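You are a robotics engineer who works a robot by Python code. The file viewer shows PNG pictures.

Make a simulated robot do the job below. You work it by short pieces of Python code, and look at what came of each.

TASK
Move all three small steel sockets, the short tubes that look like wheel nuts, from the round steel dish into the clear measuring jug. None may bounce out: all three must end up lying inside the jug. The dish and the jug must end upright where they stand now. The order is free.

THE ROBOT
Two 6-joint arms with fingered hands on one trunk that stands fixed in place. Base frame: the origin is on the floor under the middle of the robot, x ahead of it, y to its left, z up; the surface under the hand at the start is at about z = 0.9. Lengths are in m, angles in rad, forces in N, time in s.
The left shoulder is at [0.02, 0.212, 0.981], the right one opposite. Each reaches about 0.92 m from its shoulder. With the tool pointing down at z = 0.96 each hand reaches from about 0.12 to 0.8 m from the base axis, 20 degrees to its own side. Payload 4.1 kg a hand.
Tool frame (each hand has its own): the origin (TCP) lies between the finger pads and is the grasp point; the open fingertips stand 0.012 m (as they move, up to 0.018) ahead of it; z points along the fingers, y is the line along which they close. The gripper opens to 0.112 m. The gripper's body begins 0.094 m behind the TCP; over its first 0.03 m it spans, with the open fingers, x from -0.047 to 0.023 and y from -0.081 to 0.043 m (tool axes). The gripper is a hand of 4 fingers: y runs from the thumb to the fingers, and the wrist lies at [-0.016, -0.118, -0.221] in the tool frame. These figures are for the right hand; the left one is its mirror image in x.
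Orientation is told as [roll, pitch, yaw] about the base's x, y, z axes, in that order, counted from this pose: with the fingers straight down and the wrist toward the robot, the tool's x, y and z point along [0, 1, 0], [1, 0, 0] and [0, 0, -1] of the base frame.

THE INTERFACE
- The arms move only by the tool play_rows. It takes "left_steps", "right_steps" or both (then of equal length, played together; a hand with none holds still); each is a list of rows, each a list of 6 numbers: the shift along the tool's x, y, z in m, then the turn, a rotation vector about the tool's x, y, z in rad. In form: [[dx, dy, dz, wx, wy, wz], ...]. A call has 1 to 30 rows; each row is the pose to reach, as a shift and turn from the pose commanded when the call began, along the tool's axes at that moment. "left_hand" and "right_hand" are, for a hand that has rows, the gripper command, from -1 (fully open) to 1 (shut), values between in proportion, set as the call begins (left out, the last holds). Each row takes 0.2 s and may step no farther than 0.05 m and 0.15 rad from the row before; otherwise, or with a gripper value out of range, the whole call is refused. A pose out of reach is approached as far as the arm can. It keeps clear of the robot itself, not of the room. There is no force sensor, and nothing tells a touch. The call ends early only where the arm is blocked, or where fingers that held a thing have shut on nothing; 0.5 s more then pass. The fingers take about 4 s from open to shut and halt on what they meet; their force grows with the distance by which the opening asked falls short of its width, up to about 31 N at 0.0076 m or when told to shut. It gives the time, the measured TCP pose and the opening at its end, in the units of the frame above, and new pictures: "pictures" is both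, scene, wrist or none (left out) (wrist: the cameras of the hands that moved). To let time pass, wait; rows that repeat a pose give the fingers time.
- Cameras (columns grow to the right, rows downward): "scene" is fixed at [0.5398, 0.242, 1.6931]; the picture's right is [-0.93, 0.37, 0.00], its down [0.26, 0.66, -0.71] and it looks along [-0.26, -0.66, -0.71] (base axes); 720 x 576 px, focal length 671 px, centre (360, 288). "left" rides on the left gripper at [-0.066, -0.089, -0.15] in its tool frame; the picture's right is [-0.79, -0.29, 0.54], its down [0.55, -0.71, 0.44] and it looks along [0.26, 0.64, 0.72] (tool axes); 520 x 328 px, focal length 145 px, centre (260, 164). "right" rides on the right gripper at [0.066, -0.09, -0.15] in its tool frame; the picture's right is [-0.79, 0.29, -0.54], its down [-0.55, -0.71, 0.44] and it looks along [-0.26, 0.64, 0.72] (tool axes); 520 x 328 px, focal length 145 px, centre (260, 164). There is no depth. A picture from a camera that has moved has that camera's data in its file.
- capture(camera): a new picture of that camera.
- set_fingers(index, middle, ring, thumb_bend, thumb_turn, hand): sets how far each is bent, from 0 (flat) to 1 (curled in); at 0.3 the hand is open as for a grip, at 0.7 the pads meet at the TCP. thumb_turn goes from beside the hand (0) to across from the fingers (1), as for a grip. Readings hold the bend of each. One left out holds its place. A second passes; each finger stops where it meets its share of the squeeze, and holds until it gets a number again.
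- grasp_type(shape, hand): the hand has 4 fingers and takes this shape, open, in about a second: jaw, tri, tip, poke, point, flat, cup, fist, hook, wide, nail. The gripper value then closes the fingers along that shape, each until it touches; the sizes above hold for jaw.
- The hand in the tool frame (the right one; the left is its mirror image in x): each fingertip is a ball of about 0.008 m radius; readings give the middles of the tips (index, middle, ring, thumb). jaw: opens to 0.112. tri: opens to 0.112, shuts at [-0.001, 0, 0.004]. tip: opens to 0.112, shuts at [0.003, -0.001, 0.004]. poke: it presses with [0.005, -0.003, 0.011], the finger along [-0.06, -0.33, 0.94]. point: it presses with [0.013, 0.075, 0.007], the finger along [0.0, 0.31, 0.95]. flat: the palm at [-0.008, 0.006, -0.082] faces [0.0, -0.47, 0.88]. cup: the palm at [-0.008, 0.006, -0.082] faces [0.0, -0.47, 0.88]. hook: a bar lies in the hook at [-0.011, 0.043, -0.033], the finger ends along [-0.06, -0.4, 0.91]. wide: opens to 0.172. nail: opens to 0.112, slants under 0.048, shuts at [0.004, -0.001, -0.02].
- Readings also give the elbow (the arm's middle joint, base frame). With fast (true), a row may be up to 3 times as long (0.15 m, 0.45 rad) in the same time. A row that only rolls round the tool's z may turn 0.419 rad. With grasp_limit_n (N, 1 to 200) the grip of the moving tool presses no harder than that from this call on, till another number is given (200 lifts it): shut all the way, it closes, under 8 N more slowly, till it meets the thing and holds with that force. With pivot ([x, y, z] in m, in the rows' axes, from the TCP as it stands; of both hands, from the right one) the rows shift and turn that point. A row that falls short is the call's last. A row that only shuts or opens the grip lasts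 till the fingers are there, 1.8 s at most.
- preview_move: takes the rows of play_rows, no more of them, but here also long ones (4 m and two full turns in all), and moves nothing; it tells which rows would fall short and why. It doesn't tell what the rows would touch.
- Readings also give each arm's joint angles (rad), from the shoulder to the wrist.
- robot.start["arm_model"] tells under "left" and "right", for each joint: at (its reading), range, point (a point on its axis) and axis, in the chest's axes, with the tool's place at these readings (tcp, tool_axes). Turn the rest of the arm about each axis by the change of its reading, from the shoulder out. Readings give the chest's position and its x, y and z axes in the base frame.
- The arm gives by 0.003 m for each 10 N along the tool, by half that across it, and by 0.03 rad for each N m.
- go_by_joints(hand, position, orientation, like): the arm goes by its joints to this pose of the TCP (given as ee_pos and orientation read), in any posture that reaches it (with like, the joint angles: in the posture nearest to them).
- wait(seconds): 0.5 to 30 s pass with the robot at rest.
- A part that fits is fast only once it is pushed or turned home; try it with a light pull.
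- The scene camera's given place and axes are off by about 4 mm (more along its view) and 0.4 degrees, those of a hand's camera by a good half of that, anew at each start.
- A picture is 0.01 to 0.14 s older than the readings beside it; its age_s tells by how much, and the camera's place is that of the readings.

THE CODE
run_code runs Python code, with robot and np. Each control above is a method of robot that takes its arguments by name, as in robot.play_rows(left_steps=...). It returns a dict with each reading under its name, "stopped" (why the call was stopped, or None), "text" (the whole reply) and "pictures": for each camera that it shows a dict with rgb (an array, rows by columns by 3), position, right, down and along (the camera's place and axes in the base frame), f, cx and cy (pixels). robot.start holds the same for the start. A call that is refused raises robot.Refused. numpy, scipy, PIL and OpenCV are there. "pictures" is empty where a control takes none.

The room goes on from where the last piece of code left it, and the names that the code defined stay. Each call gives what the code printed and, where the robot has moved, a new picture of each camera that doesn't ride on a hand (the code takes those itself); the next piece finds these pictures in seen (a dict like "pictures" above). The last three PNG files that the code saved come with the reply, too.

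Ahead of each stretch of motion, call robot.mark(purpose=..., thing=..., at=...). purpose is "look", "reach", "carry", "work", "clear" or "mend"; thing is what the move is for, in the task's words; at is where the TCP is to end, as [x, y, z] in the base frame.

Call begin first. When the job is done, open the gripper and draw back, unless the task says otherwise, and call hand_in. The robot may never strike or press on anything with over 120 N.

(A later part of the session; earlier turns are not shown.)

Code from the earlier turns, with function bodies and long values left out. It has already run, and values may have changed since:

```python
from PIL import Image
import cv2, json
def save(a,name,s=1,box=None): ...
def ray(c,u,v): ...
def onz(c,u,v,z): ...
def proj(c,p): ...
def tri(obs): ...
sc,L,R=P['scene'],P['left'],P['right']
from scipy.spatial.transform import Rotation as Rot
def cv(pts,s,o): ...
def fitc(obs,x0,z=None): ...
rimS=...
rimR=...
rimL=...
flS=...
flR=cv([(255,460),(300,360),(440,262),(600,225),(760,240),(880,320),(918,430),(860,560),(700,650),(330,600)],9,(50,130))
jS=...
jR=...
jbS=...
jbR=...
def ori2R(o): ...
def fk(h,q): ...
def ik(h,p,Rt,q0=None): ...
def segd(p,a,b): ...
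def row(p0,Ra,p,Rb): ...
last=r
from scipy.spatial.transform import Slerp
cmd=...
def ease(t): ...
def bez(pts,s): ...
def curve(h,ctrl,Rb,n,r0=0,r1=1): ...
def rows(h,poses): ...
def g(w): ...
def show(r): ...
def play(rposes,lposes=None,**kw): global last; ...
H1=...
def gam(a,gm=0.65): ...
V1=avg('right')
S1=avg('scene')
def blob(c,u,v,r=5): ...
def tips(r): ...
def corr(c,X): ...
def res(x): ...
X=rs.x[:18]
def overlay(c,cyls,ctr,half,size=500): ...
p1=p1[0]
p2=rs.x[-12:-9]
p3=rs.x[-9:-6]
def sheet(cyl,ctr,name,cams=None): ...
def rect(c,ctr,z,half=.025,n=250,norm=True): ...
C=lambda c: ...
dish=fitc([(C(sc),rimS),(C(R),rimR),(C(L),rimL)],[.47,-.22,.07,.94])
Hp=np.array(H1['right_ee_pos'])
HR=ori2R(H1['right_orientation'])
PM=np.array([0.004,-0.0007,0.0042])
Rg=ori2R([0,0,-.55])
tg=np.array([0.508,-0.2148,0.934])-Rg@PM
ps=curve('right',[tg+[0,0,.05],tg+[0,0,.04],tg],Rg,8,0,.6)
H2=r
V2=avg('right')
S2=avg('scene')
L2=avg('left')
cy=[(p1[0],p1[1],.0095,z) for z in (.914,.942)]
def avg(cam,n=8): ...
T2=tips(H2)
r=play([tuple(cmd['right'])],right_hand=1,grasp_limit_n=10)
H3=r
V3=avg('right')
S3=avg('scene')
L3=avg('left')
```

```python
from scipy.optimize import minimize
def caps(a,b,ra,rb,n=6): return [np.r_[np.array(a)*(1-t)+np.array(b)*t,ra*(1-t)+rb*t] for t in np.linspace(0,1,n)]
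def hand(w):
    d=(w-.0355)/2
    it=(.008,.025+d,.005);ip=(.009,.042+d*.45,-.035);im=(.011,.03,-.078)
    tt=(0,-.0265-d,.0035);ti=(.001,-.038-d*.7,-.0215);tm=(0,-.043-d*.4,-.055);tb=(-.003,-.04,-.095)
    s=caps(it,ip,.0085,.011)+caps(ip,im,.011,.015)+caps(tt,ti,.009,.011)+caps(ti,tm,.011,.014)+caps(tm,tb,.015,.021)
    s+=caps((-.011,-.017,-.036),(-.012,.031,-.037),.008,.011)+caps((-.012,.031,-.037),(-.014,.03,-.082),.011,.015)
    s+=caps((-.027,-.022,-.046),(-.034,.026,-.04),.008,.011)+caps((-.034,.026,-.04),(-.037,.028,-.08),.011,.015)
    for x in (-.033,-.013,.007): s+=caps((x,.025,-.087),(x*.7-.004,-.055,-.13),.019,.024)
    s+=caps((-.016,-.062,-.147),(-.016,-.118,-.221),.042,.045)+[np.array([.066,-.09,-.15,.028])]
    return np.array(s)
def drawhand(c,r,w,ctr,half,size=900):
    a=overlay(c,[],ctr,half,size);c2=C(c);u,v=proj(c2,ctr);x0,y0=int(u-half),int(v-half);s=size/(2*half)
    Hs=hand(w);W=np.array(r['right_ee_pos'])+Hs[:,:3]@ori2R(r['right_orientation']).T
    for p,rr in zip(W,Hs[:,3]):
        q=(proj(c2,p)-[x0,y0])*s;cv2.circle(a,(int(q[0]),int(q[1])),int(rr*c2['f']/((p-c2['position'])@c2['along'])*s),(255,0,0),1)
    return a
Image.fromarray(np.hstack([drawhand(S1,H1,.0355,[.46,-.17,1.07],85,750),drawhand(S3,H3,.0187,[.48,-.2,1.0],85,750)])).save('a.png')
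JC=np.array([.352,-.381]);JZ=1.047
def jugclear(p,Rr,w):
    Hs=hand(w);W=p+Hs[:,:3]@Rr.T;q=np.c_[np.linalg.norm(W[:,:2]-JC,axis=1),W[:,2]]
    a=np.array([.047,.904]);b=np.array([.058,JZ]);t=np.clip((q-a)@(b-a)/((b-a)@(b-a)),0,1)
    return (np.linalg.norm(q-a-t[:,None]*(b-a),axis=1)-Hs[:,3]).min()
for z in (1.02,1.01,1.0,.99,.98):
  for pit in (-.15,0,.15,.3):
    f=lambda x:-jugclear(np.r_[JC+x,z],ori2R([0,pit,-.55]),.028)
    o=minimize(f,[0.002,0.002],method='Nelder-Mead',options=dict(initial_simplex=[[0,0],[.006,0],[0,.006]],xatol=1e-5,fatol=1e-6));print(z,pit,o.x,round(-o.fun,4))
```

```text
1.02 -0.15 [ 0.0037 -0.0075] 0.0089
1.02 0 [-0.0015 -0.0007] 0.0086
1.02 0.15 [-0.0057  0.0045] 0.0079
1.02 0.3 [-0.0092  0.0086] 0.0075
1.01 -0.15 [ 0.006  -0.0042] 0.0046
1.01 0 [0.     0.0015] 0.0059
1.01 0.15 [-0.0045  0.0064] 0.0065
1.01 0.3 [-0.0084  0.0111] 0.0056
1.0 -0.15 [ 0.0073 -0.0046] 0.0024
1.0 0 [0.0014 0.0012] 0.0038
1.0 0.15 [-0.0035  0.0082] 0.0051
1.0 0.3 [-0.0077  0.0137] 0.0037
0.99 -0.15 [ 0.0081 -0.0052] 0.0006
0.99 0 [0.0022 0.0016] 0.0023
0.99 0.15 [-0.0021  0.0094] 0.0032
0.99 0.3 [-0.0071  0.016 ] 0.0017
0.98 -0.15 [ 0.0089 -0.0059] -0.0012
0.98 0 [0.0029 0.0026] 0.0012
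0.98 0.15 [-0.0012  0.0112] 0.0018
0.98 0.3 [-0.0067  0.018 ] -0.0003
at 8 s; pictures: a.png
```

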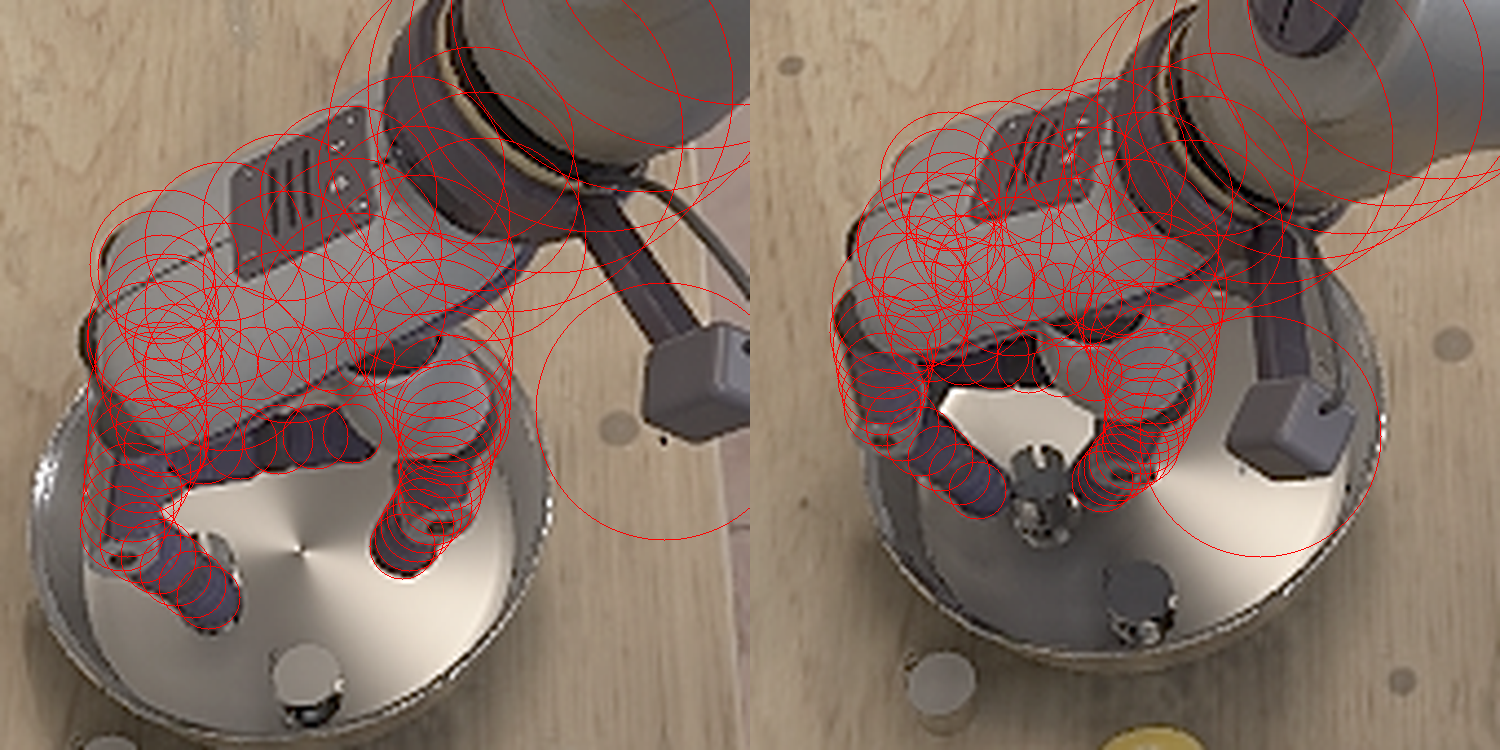

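```python
Rj=ori2R([0,.1,-.55]);pj=np.r_[JC+[-.004,.006],1.005]
robot.mark(purpose='carry',thing='first steel socket into the measuring jug',at=[float(x) for x in pj])
p0=cmd['right'][0]
ps=curve('right',[np.r_[p0[:2],1.08],np.r_[p0[:2]*.8+pj[:2]*.2,1.14],np.r_[pj[:2],1.14],np.r_[pj[:2],1.07]],Rj,16,.2,.9)
for p,Rr in ps: print(p,round(jugclear(p,Rr,.02),3))
pv=robot.preview_move(right_steps=rows('right',ps))['text'];print(pv)
assert 'every row is in reach' in pv
H4=play(ps)
V4=avg('right');S4=avg('scene');L4=avg('left')
jc=[(JC[0],JC[1],.0592,JZ),(JC[0],JC[1],.048,.904)]
Image.fromarray(np.hstack([overlay(S4,jc,[.352,-.381,1.03],75,750),overlay(V4,jc,[.352,-.381,1.03],75,750)])).save('a.png')
Image.fromarray(overlay(S4,[],[.5,-.21,.92],70,800)).save('b.png')
```

```text
[ 0.5064 -0.2186  0.9488] 0.112
[ 0.506  -0.219   0.9643] 0.114
[ 0.5049 -0.2202  0.984 ] 0.118
[ 0.5024 -0.2226  1.0068] 0.122
[ 0.4975 -0.2274  1.0318] 0.118
[ 0.4891 -0.2357  1.0572] 0.115
[ 0.4763 -0.2484  1.0803] 0.112
[ 0.4593 -0.2651  1.0985] 0.1
[ 0.4398 -0.2844  1.1106] 0.084
[ 0.4193 -0.3046  1.1167] 0.071
[ 0.3994 -0.3243  1.1175] 0.061
[ 0.3812 -0.3423  1.1137] 0.052
[ 0.3658 -0.3574  1.1056] 0.047
[ 0.3547 -0.3684  1.0938] 0.044
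[ 0.3491 -0.3739  1.0805] 0.036
[ 0.348 -0.375  1.07 ] 0.03
every row is in reach
right fingertips at the last pose, as now bent (base frame): [[0.363, -0.376, 1.064], [0.33, -0.377, 1.112], [0.318, -0.388, 1.125], [0.332, -0.367, 1.068]]
{'stopped': None, 'clock': 11.3, 'right_ee_pos': [0.3472, -0.3741, 1.0697], 'right_orientation': [0.001, 0.097, -0.549], 'right_width': 0.0175, 'right_bend': [0.65, 1.0, 1.0, 0.64, 1.0], 'right_fingertips': [[0.0073, 0.0142, 0.0038], [-0.0112, -0.0195, -0.0556], [-0.027, -0.0241, -0.063], [0.0004, -0.0173, 0.0034]], 'right_joint angles': [-0.136, -0.257, 0.0, 2.197, -0.85, 0.93, 1.033]}
at 11 s; pictures: scene, a.png, b.png
```

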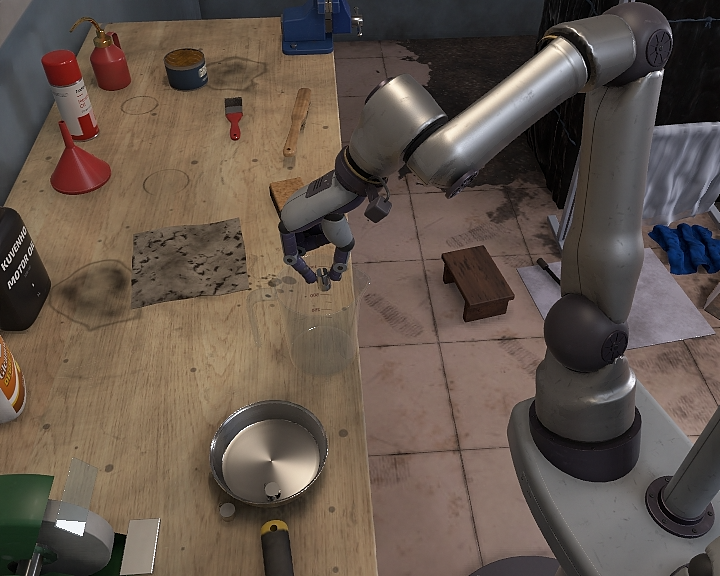

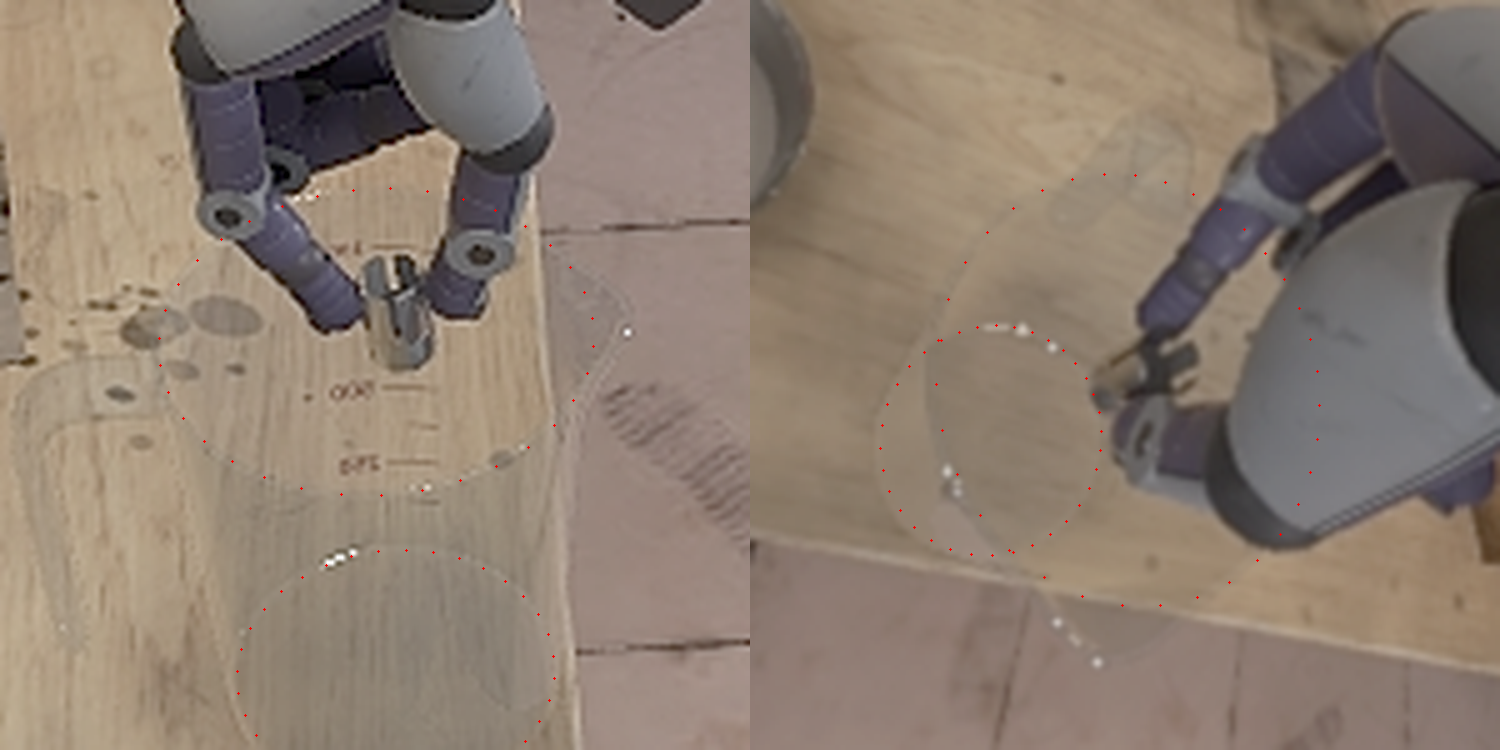

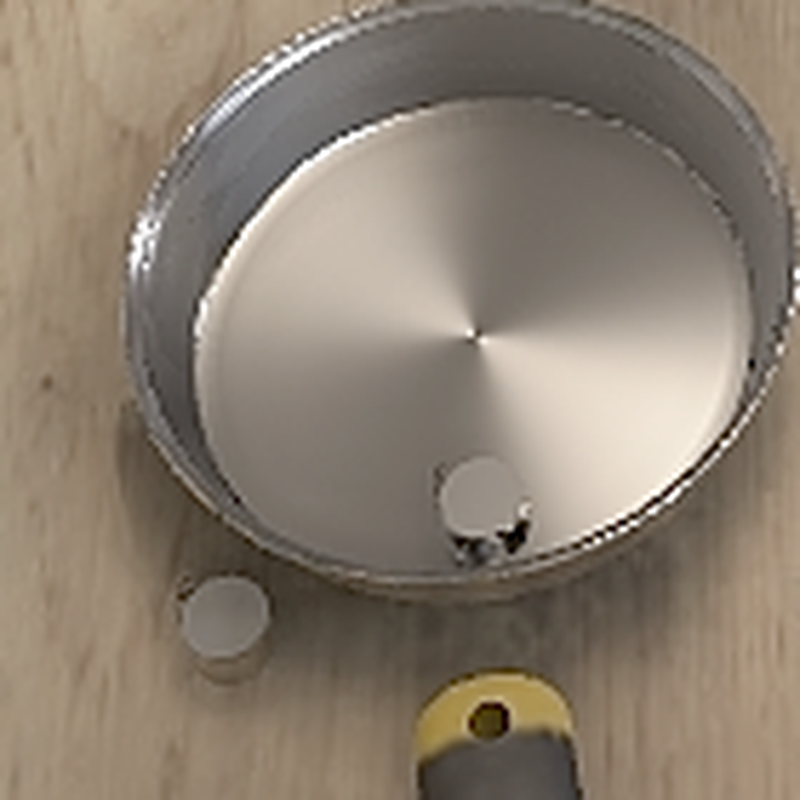

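```python
pj=np.r_[JC+[-.0035,.0055],1.003]
H5=play(curve('right',[pj],Rj,5))
assert not H5['stopped']
robot.mark(purpose='clear',thing='first steel socket in the measuring jug',at=[float(pj[0]),float(pj[1]),1.08])
H5=play([tuple(cmd['right'])],right_hand=g(.029))
V5=avg('right');S5=avg('scene')
Image.fromarray(np.hstack([overlay(S5,jc,[.352,-.381,.99],75,750),overlay(V5,jc,[.352,-.381,.97],75,750)])).save('a.png')
```

```text
{'stopped': None, 'clock': 12.7, 'right_ee_pos': [0.3501, -0.3763, 1.0009], 'right_orientation': [-0.001, 0.097, -0.549], 'right_width': 0.0175, 'right_bend': [0.65, 1.0, 1.0, 0.64, 1.0], 'right_fingertips': [[0.0073, 0.0142, 0.0038], [-0.0112, -0.0195, -0.0556], [-0.027, -0.0241, -0.063], [0.0004, -0.0173, 0.0034]], 'right_joint angles': [0.01, -0.208, 0.0, 2.402, -1.045, 0.677, 1.213]}
{'stopped': None, 'clock': 14.2, 'right_ee_pos': [0.3502, -0.3763, 1.0014], 'right_orientation': [0.001, 0.097, -0.549], 'right_width': 0.0285, 'right_bend': [0.6, 0.92, 0.94, 0.6, 1.0], 'right_fingertips': [[0.0081, 0.0202, 0.0046], [-0.0109, -0.0154, -0.0356], [-0.0266, -0.0212, -0.0463], [-0.0001, -0.0227, 0.0026]], 'right_joint angles': [0.009, -0.209, 0.0, 2.402, -1.045, 0.679, 1.213]}
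at 14 s; pictures: scene, a.png
```

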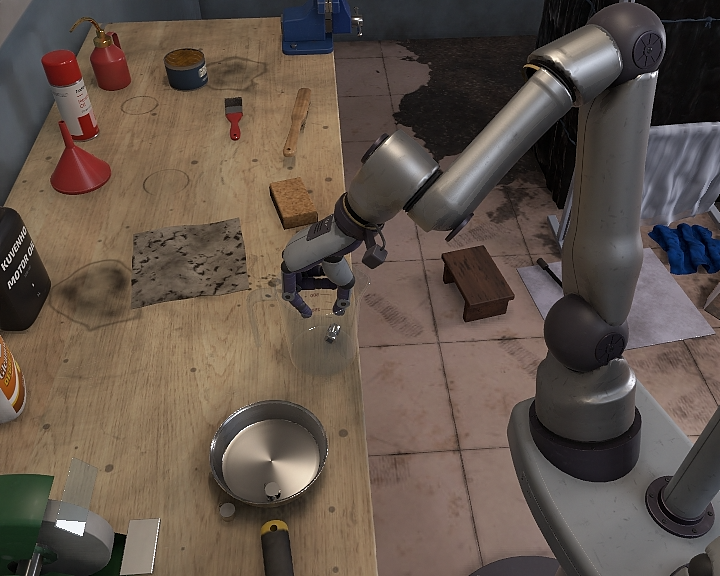

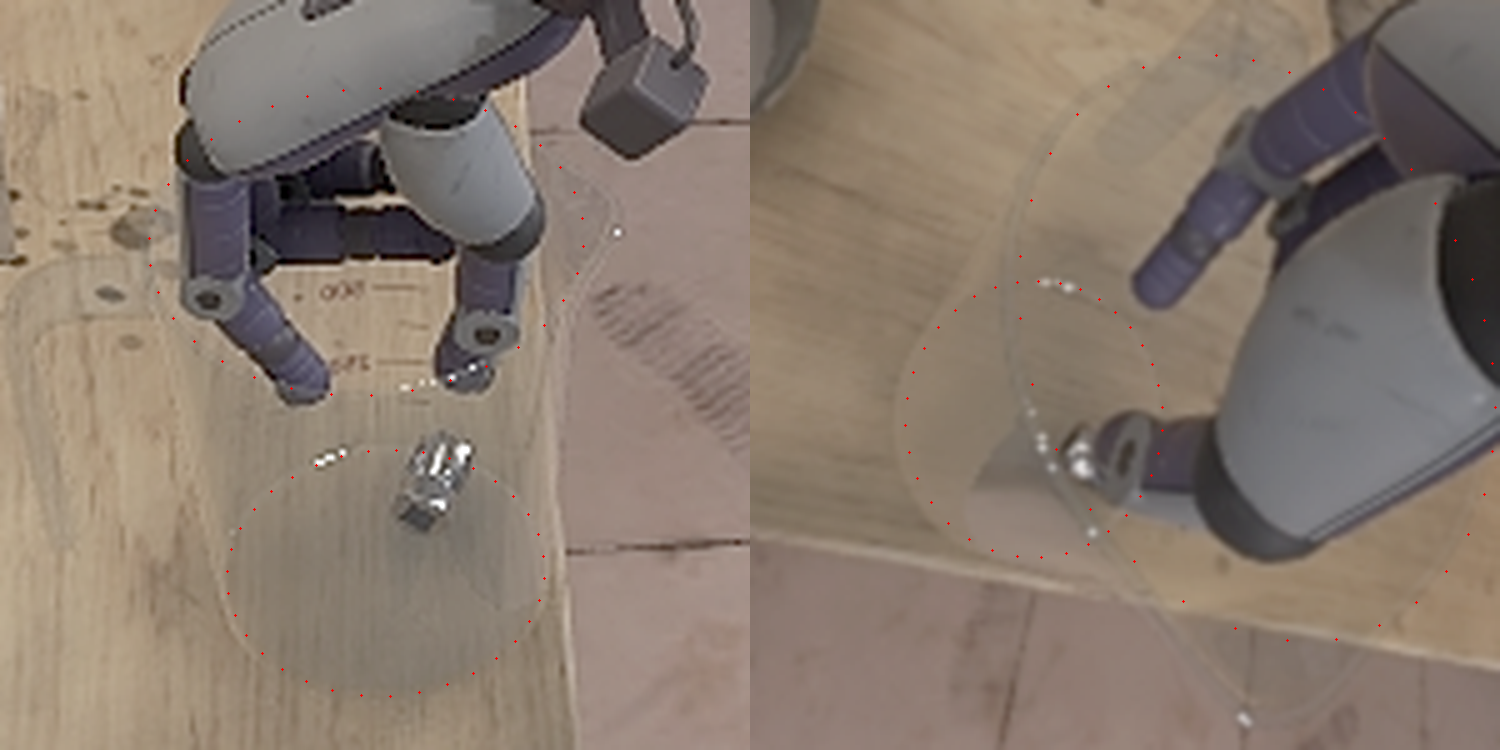

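```python
DC=np.array([.4787,-.225])
def dishclear(p,Rr,w):
    Hs=hand(w);W=p+Hs[:,:3]@Rr.T;q=np.c_[np.linalg.norm(W[:,:2]-DC,axis=1),W[:,2]]
    a=np.array([.063,.915]);b=np.array([.074,.942]);t=np.clip((q-a)@(b-a)/((b-a)@(b-a)),0,1)
    return (np.linalg.norm(q-a-t[:,None]*(b-a),axis=1)-Hs[:,3]).min()
for yw in (-.55,-.45,-.38,-.3,-.2):
    Rg=ori2R([0,0,yw]);print(yw,dishclear(np.r_[p2[:2],.9245]-Rg@PM,Rg,.03))
Rg=ori2R([0,0,-.4]);tg=np.r_[p2[:2],.9245]-Rg@PM
robot.mark(purpose='reach',thing='second steel socket in the dish',at=[float(x) for x in tg])
p0=cmd['right'][0]
from scipy.ndimage import gaussian_filter1d
def arch(p1,zt,Rb,n,zs0,zs1,r0=.25,r1=.8):
    # straight up to zs0, round arch over zt, straight down from zs1
    p0,Ra=cmd['right'];a=np.r_[p0[:2],zs0];b=np.r_[p1[:2],zs1]
    Cc=[p0+(a-p0)*t for t in np.linspace(0,1,40)[:-1]]+[bez([a,np.r_[a[:2],zt],np.r_[(a[:2]+b[:2])/2,zt+.01],np.r_[b[:2],zt],b],s) for s in np.linspace(0,1,300)]+[b+(p1-b)*t for t in np.linspace(0,1,40)[1:]]
    Cc=np.array(Cc);d=np.r_[0,np.cumsum(np.linalg.norm(np.diff(Cc,axis=0),axis=1)+1e-10)]
    sl=Slerp([0,1],Rot.from_matrix([Ra,Rb]));out=[]
    for i in range(1,n+1):
        e=ease(i/n);out.append((np.array([np.interp(e*d[-1],d,Cc[:,k]) for k in range(3)]),sl(np.clip((e-r0)/(r1-r0),0,1)).as_matrix()))
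    return out
ps=arch(tg+[0,0,.032],1.10,Rg,17,1.045,.99)
for p,Rr in ps: print(p,round(jugclear(p,Rr,.03),3),round(dishclear(p,Rr,.03),3))
pv=robot.preview_move(right_steps=rows('right',ps))['text'];print(pv)
assert 'every row is in reach' in pv
H6=play(ps)
V6=avg('right');S6=avg('scene');L6=avg('left')
T6=tips(H6);print(T6,(T6[0]+T6[3])/2,p2)
sheet([(p2[0],p2[1],.0095,p2[2]),(p3[0],p3[1],.0095,p3[2])]+[(t[0],t[1],.008,t[2]) for t in T6[[0,3]]],p2,'a.png',[(S6,45),(V6,35),(L6,25),(V6,18)])
Image.fromarray(overlay(V6,[],[.515,-.18,.925],32,1000)).save('b.png')
```

```text
-0.55 -0.0016312691335168862
-0.45 0.0006975658676825498
-0.38 0.0018854625023202523
-0.3 0.0003597144320043044
-0.2 -0.001470262026527851
[ 0.3485 -0.3755  1.0136] 0.006 0.123
[ 0.3485 -0.3755  1.0288] 0.008 0.131
[ 0.3486 -0.3754  1.048 ] 0.016 0.143
[ 0.3543 -0.3675  1.068 ] 0.024 0.15
[ 0.3666 -0.3503  1.0817] 0.022 0.148
[ 0.382  -0.3289  1.0898] 0.03 0.143
[ 0.3989 -0.3055  1.0936] 0.047 0.139
[ 0.4165 -0.2811  1.0937] 0.067 0.137
[ 0.4341 -0.2567  1.0899] 0.09 0.137
[ 0.451  -0.2332  1.0816] 0.108 0.13
[ 0.4661 -0.2123  1.0682] 0.123 0.119
[ 0.4779 -0.1959  1.0496] 0.134 0.099
[ 0.4852 -0.1857  1.0276] 0.141 0.076
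[ 0.4884 -0.1813  1.0057] 0.144 0.054
[ 0.489  -0.1805  0.9865] 0.139 0.035
[ 0.489  -0.1805  0.9713] 0.135 0.022
[ 0.489  -0.1805  0.9607] 0.132 0.015
every row is in reach
right fingertips at the last pose, as now bent (base frame): [[0.511, -0.181, 0.955], [0.47, -0.185, 0.996], [0.459, -0.197, 1.006], [0.467, -0.172, 0.957]]
{'stopped': None, 'clock': 18.1, 'right_ee_pos': [0.4905, -0.1791, 0.9578], 'right_orientation': [0.002, 0.003, -0.403], 'right_width': 0.0286, 'right_bend': [0.6, 0.91, 0.94, 0.6, 1.0], 'right_fingertips': [[0.0081, 0.0202, 0.0046], [-0.0112, -0.0157, -0.0353], [-0.0266, -0.0212, -0.0463], [-0.0001, -0.0227, 0.0026]], 'right_joint angles': [-0.367, 0.288, 0.0, 2.272, -1.44, 0.724, 1.878]}
[[ 0.5122 -0.1796  0.9532]
 [ 0.4717 -0.1834  0.9931]
 [ 0.4607 -0.1954  1.0041]
 [ 0.4696 -0.1703  0.9553]] [ 0.4909 -0.1749  0.9542] [ 0.4899 -0.1765  0.9296]
at 18 s; pictures: scene, a.png, b.png
```

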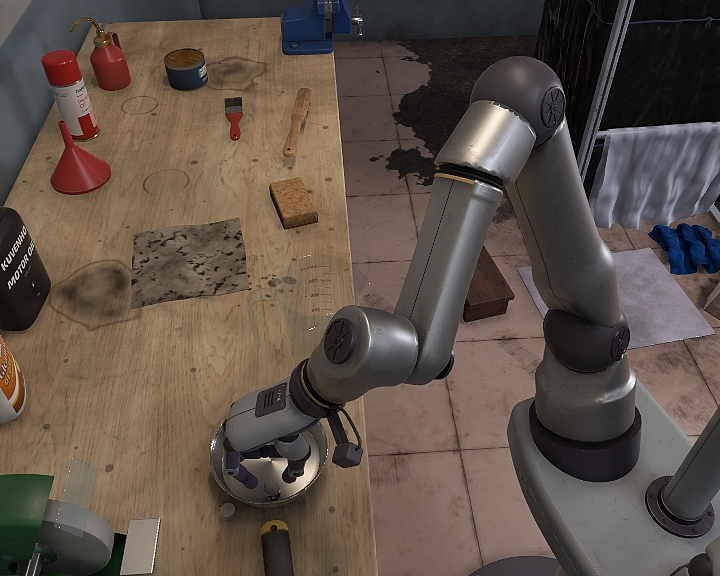

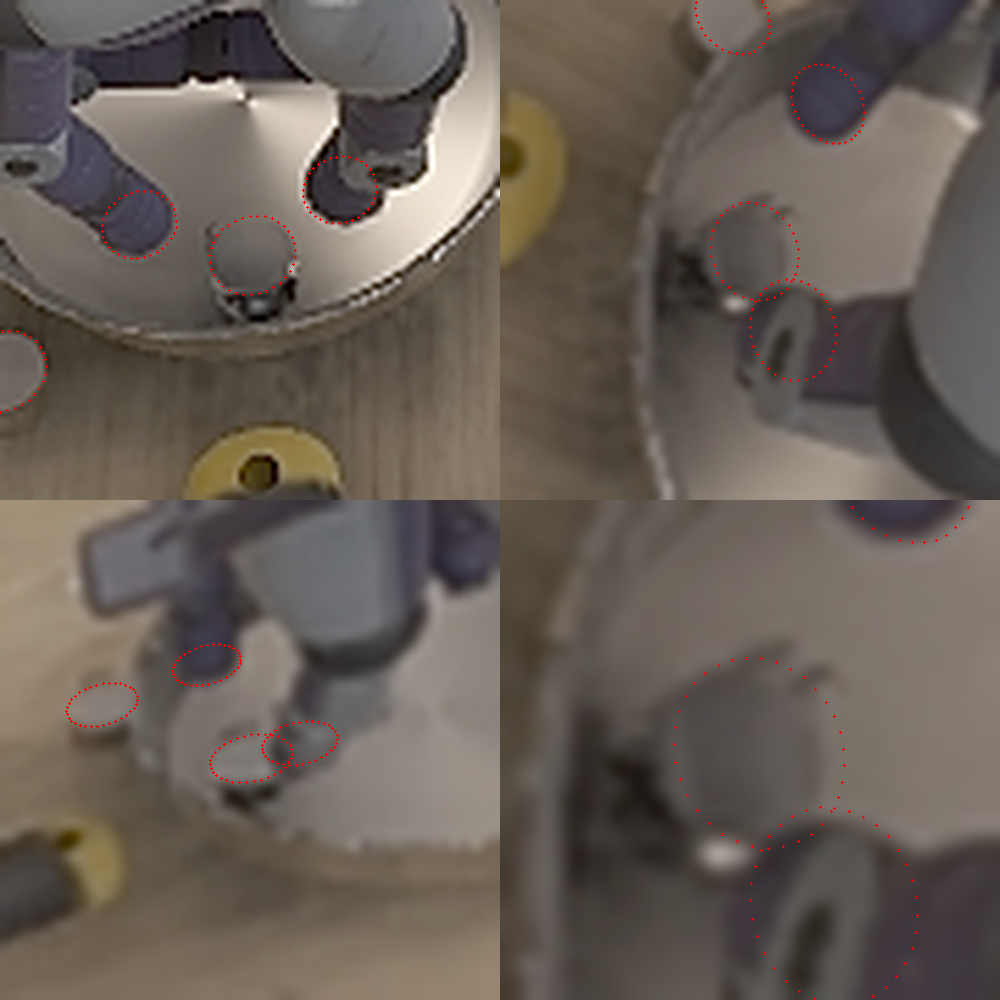

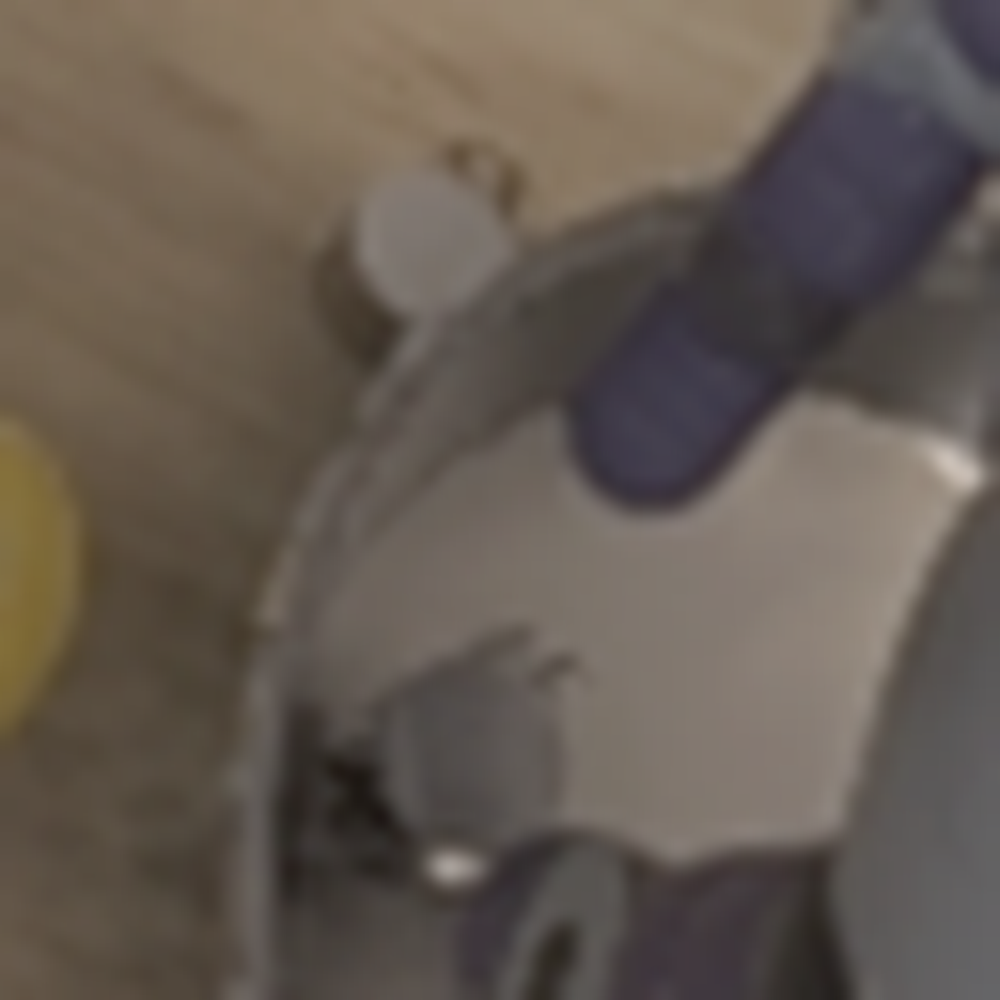

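```python
def sync(): cmd['right']=[np.array(last['right_ee_pos']),ori2R(last['right_orientation'])]
sync()
PM2=(np.array(last['right_fingertips'][0])+last['right_fingertips'][3])/2
Rg=ori2R([0,0,-.39]);tg=np.r_[p2[:2],.9248]-Rg@PM2
H7=play(curve('right',[tg+[0,0,.02],tg],Rg,4))
V7=avg('right');S7=avg('scene');L7=avg('left')
T7=tips(H7);print(T7,(T7[0]+T7[3])/2,p2)
sheet([(p2[0],p2[1],.0095,p2[2]),(p3[0],p3[1],.0095,p3[2])]+[(t[0],t[1],.008,t[2]) for t in T7[[0,3]]],p2,'a.png',[(S7,45),(V7,35),(L7,25),(V7,18)])
Image.fromarray(overlay(V7,[],[.515,-.18,.925],36,1000)).save('b.png')
```

```text
{'stopped': None, 'clock': 19.2, 'right_ee_pos': [0.4877, -0.1817, 0.931], 'right_orientation': [-0.006, -0.006, -0.384], 'right_width': 0.0286, 'right_bend': [0.6, 0.91, 0.94, 0.6, 1.0], 'right_fingertips': [[0.0081, 0.0202, 0.0046], [-0.0112, -0.0157, -0.0353], [-0.0266, -0.0212, -0.0463], [-0.0001, -0.0227, 0.0026]], 'right_joint angles': [-0.312, 0.321, 0.0, 2.334, -1.609, 0.695, 2.012]}
[[ 0.5095 -0.1818  0.9265]
 [ 0.4688 -0.1859  0.9663]
 [ 0.4579 -0.1981  0.9773]
 [ 0.4666 -0.1733  0.9283]] [ 0.4881 -0.1776  0.9274] [ 0.4899 -0.1765  0.9296]
at 19 s; pictures: scene, a.png, b.png
```

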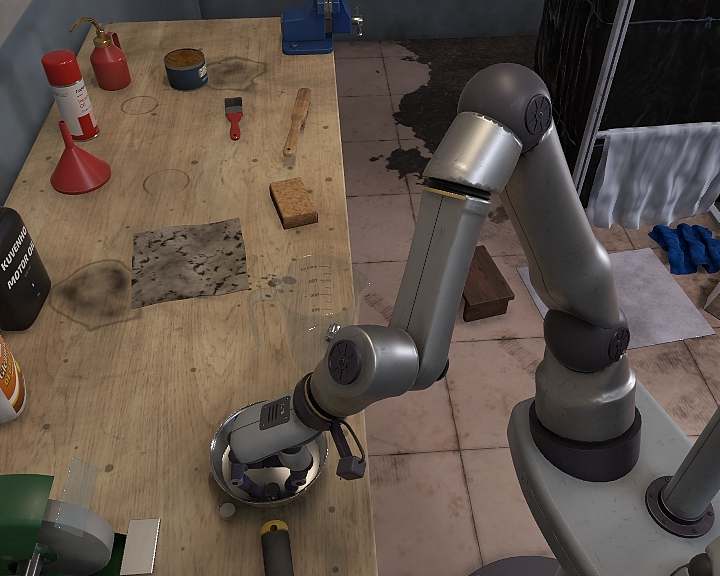

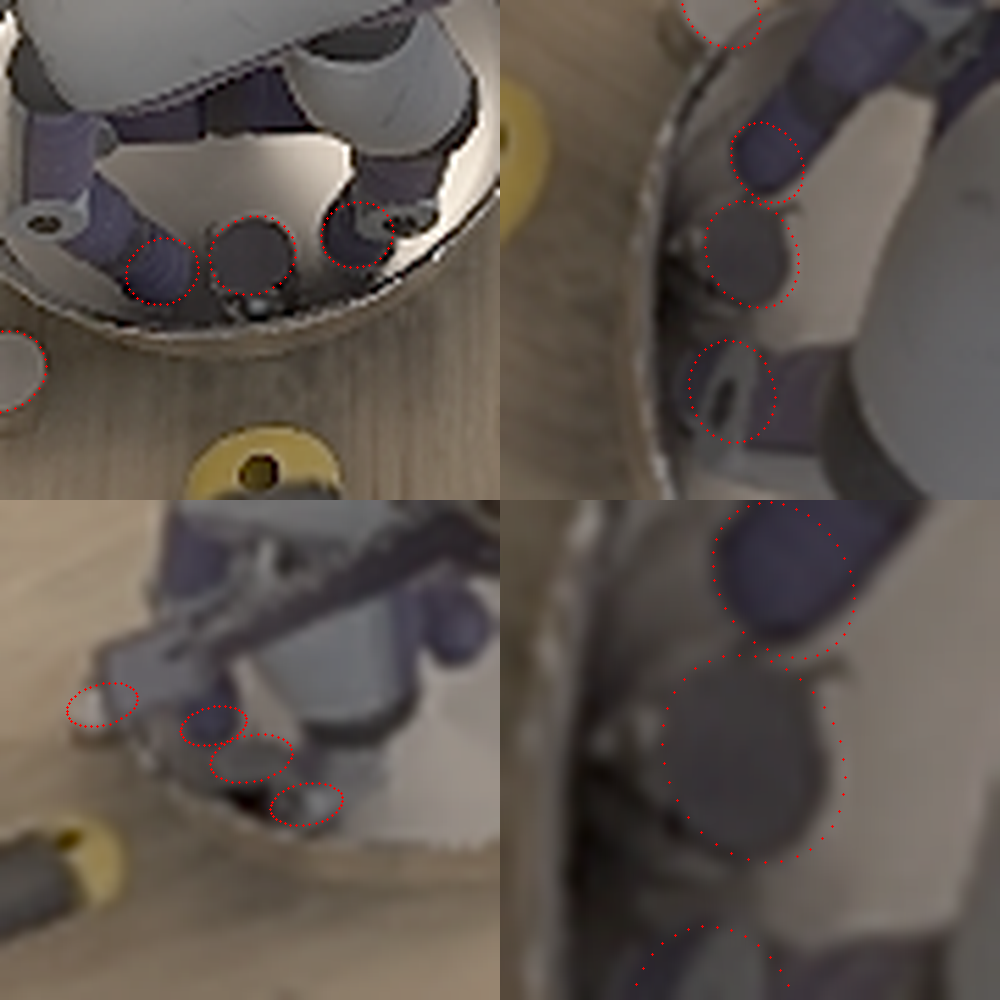

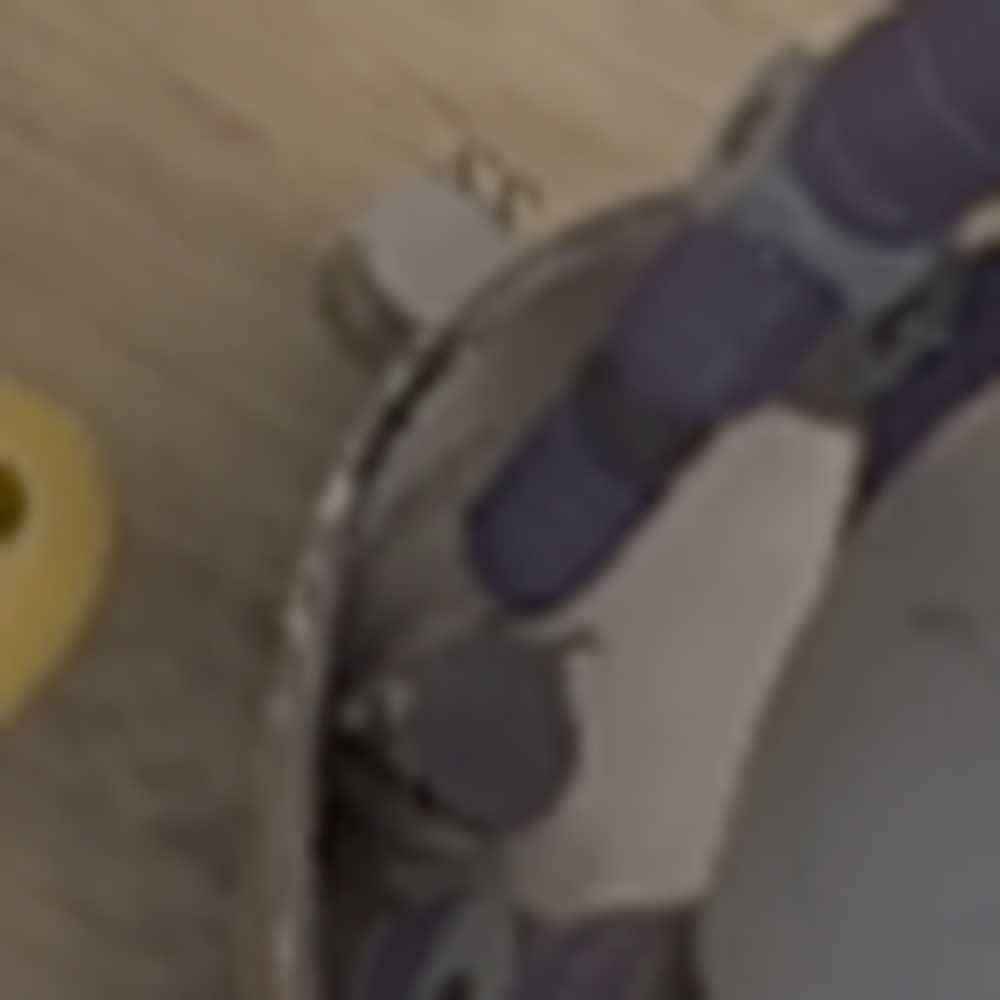

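```python
sync()
Rg=cmd['right'][1];tg=np.r_[p2[:2],.9243]-Rg@PM2
play([(tg,Rg)])
H8=play([tuple(cmd['right'])],right_hand=1,grasp_limit_n=10)
V8=avg('right');S8=avg('scene');L8=avg('left')
T8=tips(H8);print(T8,(T8[0]+T8[3])/2,p2)
sheet([(p2[0],p2[1],.0095,p2[2])],p2,'a.png',[(S8,45),(V8,35),(L8,25),(V8,18)])
```

```text
{'stopped': None, 'clock': 19.8, 'right_ee_pos': [0.4893, -0.1806, 0.9292], 'right_orientation': [-0.004, -0.004, -0.384], 'right_width': 0.0286, 'right_bend': [0.6, 0.91, 0.94, 0.6, 1.0], 'right_fingertips': [[0.0081, 0.0202, 0.0046], [-0.0112, -0.0157, -0.0353], [-0.0266, -0.0212, -0.0463], [-0.0001, -0.0227, 0.0026]], 'right_joint angles': [-0.309, 0.33, 0.0, 2.334, -1.623, 0.693, 2.025]}
{'stopped': None, 'clock': 21.1, 'right_ee_pos': [0.4893, -0.1806, 0.9292], 'right_orientation': [-0.007, -0.005, -0.383], 'right_width': 0.0175, 'right_bend': [0.66, 0.95, 0.98, 0.63, 1.0], 'right_fingertips': [[0.008, 0.0134, 0.0045], [-0.0107, -0.0193, -0.0432], [-0.027, -0.0244, -0.0544], [-0.0008, -0.0155, 0.0035]], 'right_joint angles': [-0.309, 0.33, 0.0, 2.334, -1.623, 0.693, 2.025]}
[[ 0.5047 -0.1782  0.9247]
 [ 0.4673 -0.183   0.9724]
 [ 0.4565 -0.1961  0.9837]
 [ 0.4746 -0.1756  0.9256]] [ 0.4897 -0.1769  0.9252] [ 0.4899 -0.1765  0.9296]
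at 21 s; pictures: scene, a.png
```

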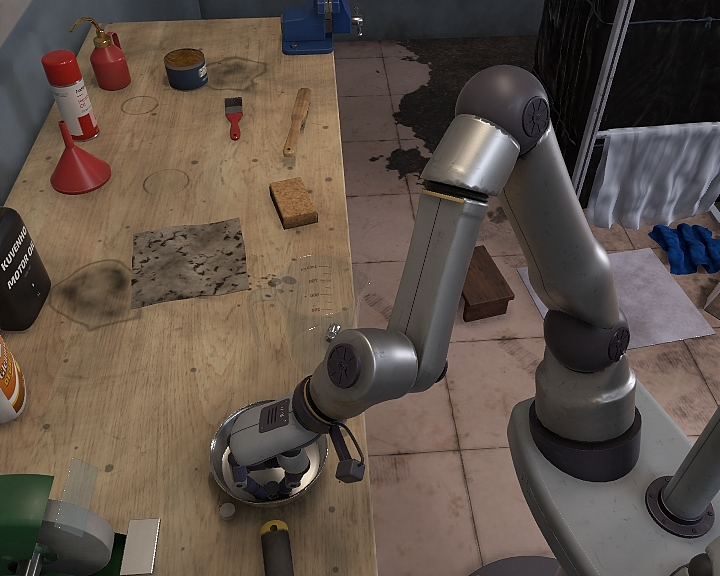

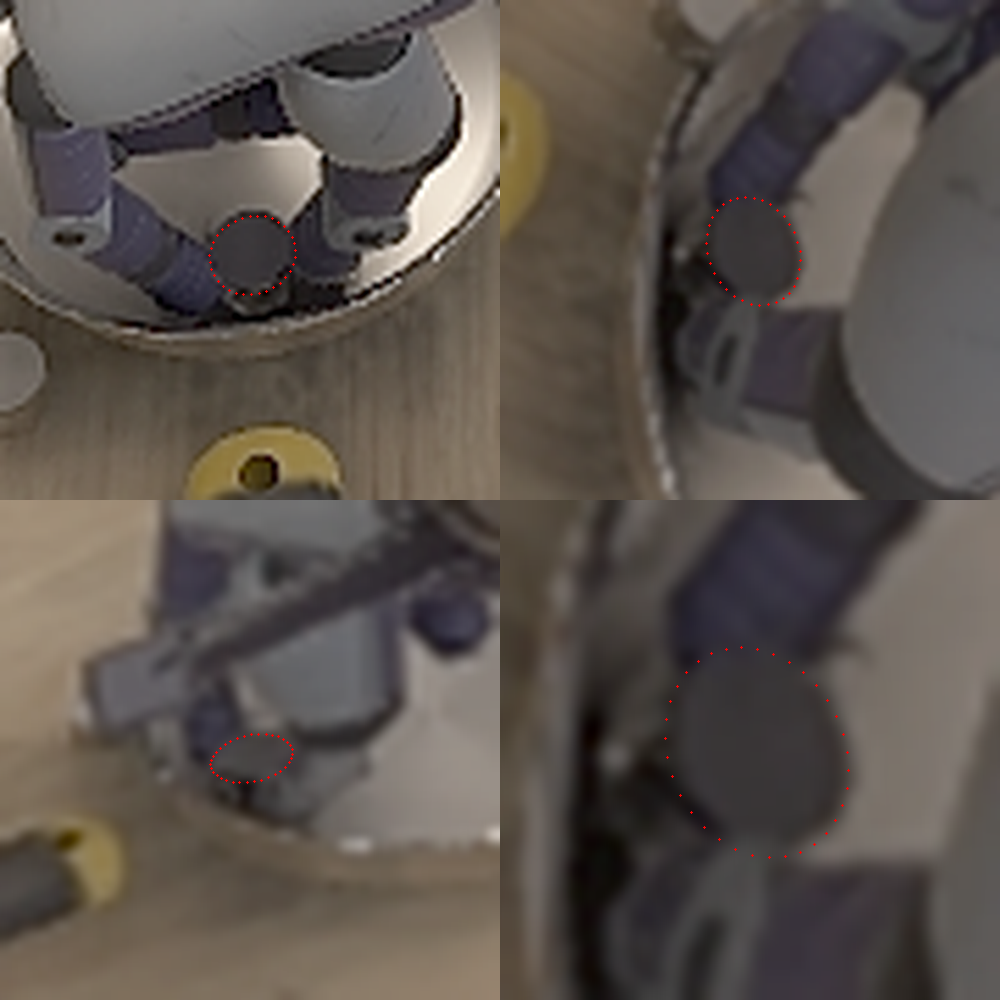

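```python
sync()
pj=np.r_[JC+[-.0025,.005],1.002]
robot.mark(purpose='carry',thing='second steel socket into the measuring jug',at=[float(x) for x in pj])
ps=arch(np.r_[pj[:2],1.065],1.115,Rj,17,.975,1.066)
for p,Rr in ps: print(p,round(jugclear(p,Rr,.02),3),round(dishclear(p,Rr,.02),3))
pv=robot.preview_move(right_steps=rows('right',ps))['text'];print(pv)
assert 'every row is in reach' in pv
H9=play(ps)
V9=avg('right');S9=avg('scene');L9=avg('left')
Image.fromarray(np.hstack([overlay(S9,[],H9['right_ee_pos'],35,750),overlay(V9,[],H9['right_ee_pos'],30,750)])).save('a.png')
Image.fromarray(overlay(S9,[],[.5,-.21,.92],70,800)).save('b.png')
```

```text
[ 0.4893 -0.1806  0.9396] 0.127 0.007
[ 0.4893 -0.1806  0.9546] 0.131 0.013
[ 0.4893 -0.1806  0.9735] 0.136 0.025
[ 0.4887 -0.1815  0.9957] 0.141 0.045
[ 0.486  -0.1853  1.0203] 0.142 0.069
[ 0.48   -0.1936  1.0454] 0.136 0.096
[ 0.4701 -0.2075  1.0683] 0.129 0.12
[ 0.4565 -0.2264  1.0864] 0.118 0.137
[ 0.4407 -0.2485  1.0987] 0.103 0.146
[ 0.424  -0.2718  1.1058] 0.083 0.15
[ 0.4074 -0.295   1.1085] 0.066 0.152
[ 0.3916 -0.3171  1.1077] 0.052 0.156
[ 0.3773 -0.3372  1.1038] 0.042 0.161
[ 0.365  -0.3544  1.097 ] 0.038 0.164
[ 0.3556 -0.3675  1.0871] 0.039 0.165
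[ 0.3505 -0.3746  1.0752] 0.034 0.161
[ 0.3495 -0.376   1.065 ] 0.029 0.155
every row is in reach
right fingertips at the last pose, as now bent (base frame): [[0.363, -0.378, 1.057], [0.331, -0.379, 1.107], [0.319, -0.39, 1.119], [0.335, -0.369, 1.061]]
{'stopped': None, 'clock': 24.9, 'right_ee_pos': [0.35, -0.3754, 1.0635], 'right_orientation': [0.005, 0.106, -0.549], 'right_width': 0.0166, 'right_bend': [0.66, 1.0, 1.0, 0.64, 1.0], 'right_fingertips': [[0.008, 0.0134, 0.0045], [-0.0115, -0.02, -0.0548], [-0.0288, -0.0243, -0.0632], [0.0002, -0.0164, 0.0033]], 'right_joint angles': [-0.115, -0.243, 0.0, 2.204, -0.85, 0.902, 1.035]}
at 25 s; pictures: scene, a.png, b.png
```

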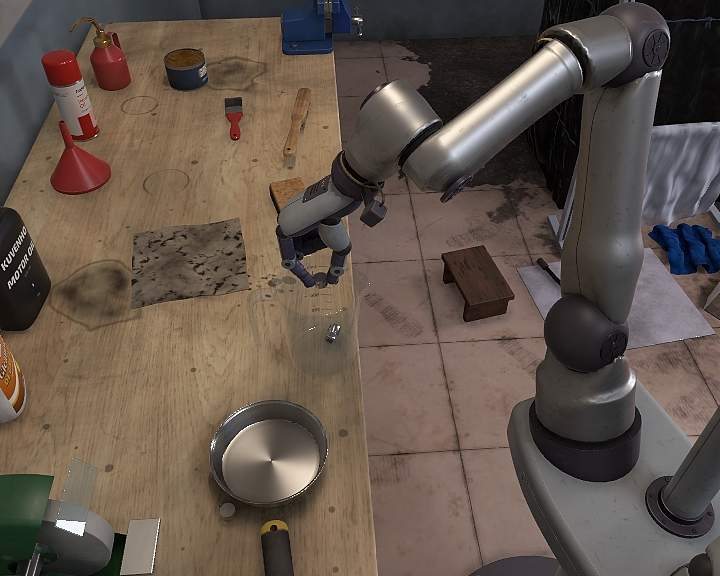

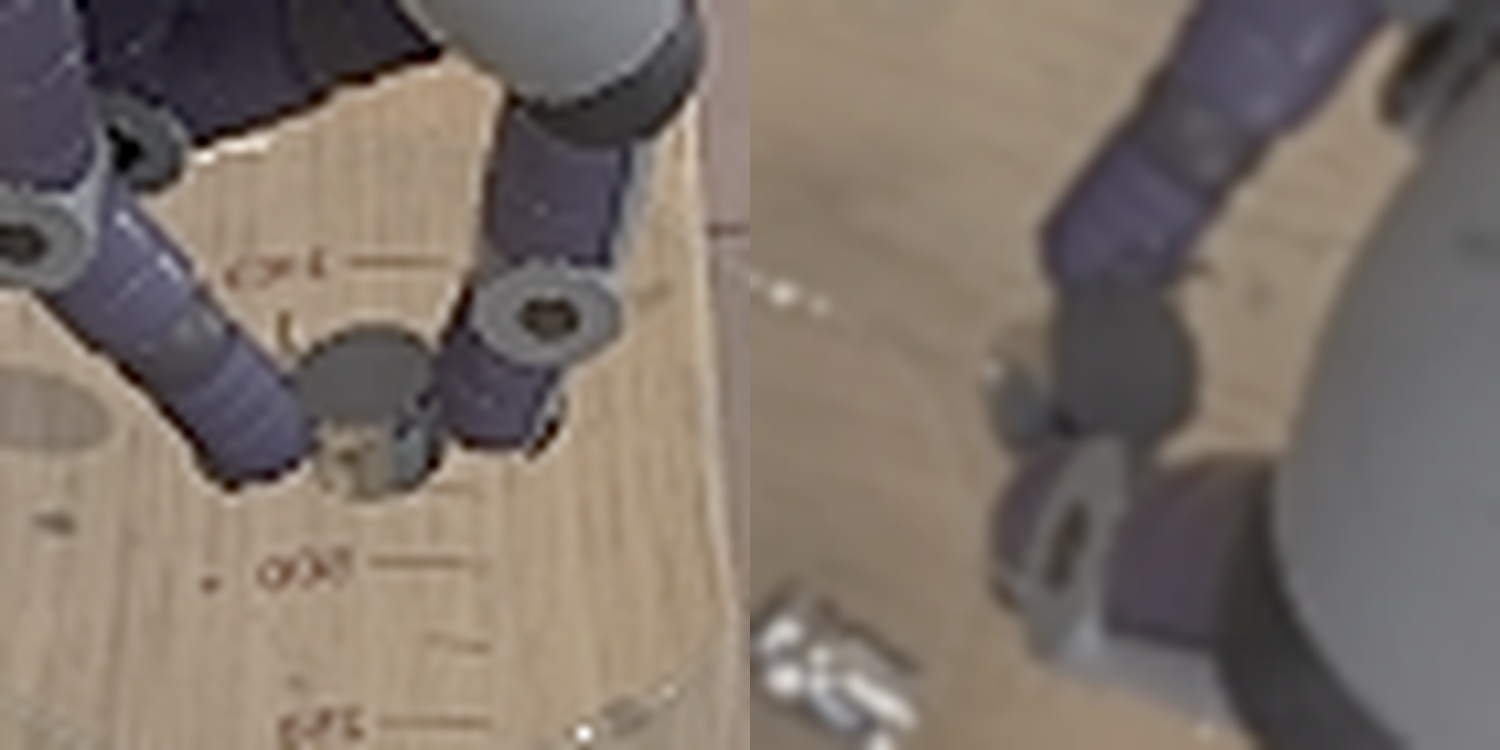

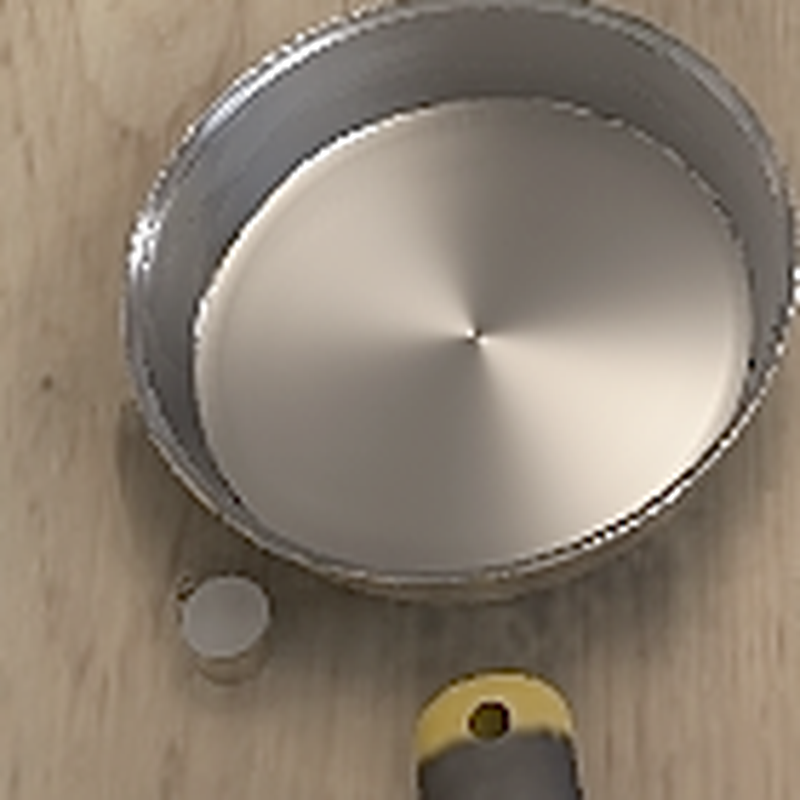

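```python
sync()
pj=np.r_[JC+[-.003,.005],1.002]
H10=play(curve('right',[pj],Rj,5))
assert not H10['stopped']
robot.mark(purpose='clear',thing='second steel socket in the measuring jug',at=[float(pj[0]),float(pj[1]),1.08])
H10=play([tuple(cmd['right'])],right_hand=g(.030))
V10=avg('right');S10=avg('scene')
Image.fromarray(np.hstack([overlay(S10,[],[.352,-.381,.93],45,750),overlay(V10,[],[.352,-.381,.91],40,750)])).save('a.png')
save(gam(S10['rgb'],.8),'b.png',2)
```

```text
{'stopped': None, 'clock': 26.4, 'right_ee_pos': [0.3477, -0.3783, 1.0026], 'right_orientation': [0.005, 0.098, -0.552], 'right_width': 0.0166, 'right_bend': [0.66, 1.0, 1.0, 0.64, 1.0], 'right_fingertips': [[0.008, 0.0134, 0.0045], [-0.0115, -0.02, -0.0548], [-0.0288, -0.0243, -0.0632], [0.0002, -0.0164, 0.0033]], 'right_joint angles': [0.019, -0.213, 0.0, 2.4, -1.038, 0.672, 1.201]}
{'stopped': None, 'clock': 27.9, 'right_ee_pos': [0.3477, -0.3783, 1.0024], 'right_orientation': [0.005, 0.098, -0.552], 'right_width': 0.0313, 'right_bend': [0.6, 0.91, 0.94, 0.59, 1.0], 'right_fingertips': [[0.0085, 0.022, 0.0048], [-0.0115, -0.0158, -0.0361], [-0.0267, -0.0206, -0.0454], [0.0003, -0.0233, 0.003]], 'right_joint angles': [0.019, -0.213, 0.0, 2.402, -1.04, 0.67, 1.201]}
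at 28 s; pictures: scene, a.png, b.png
```

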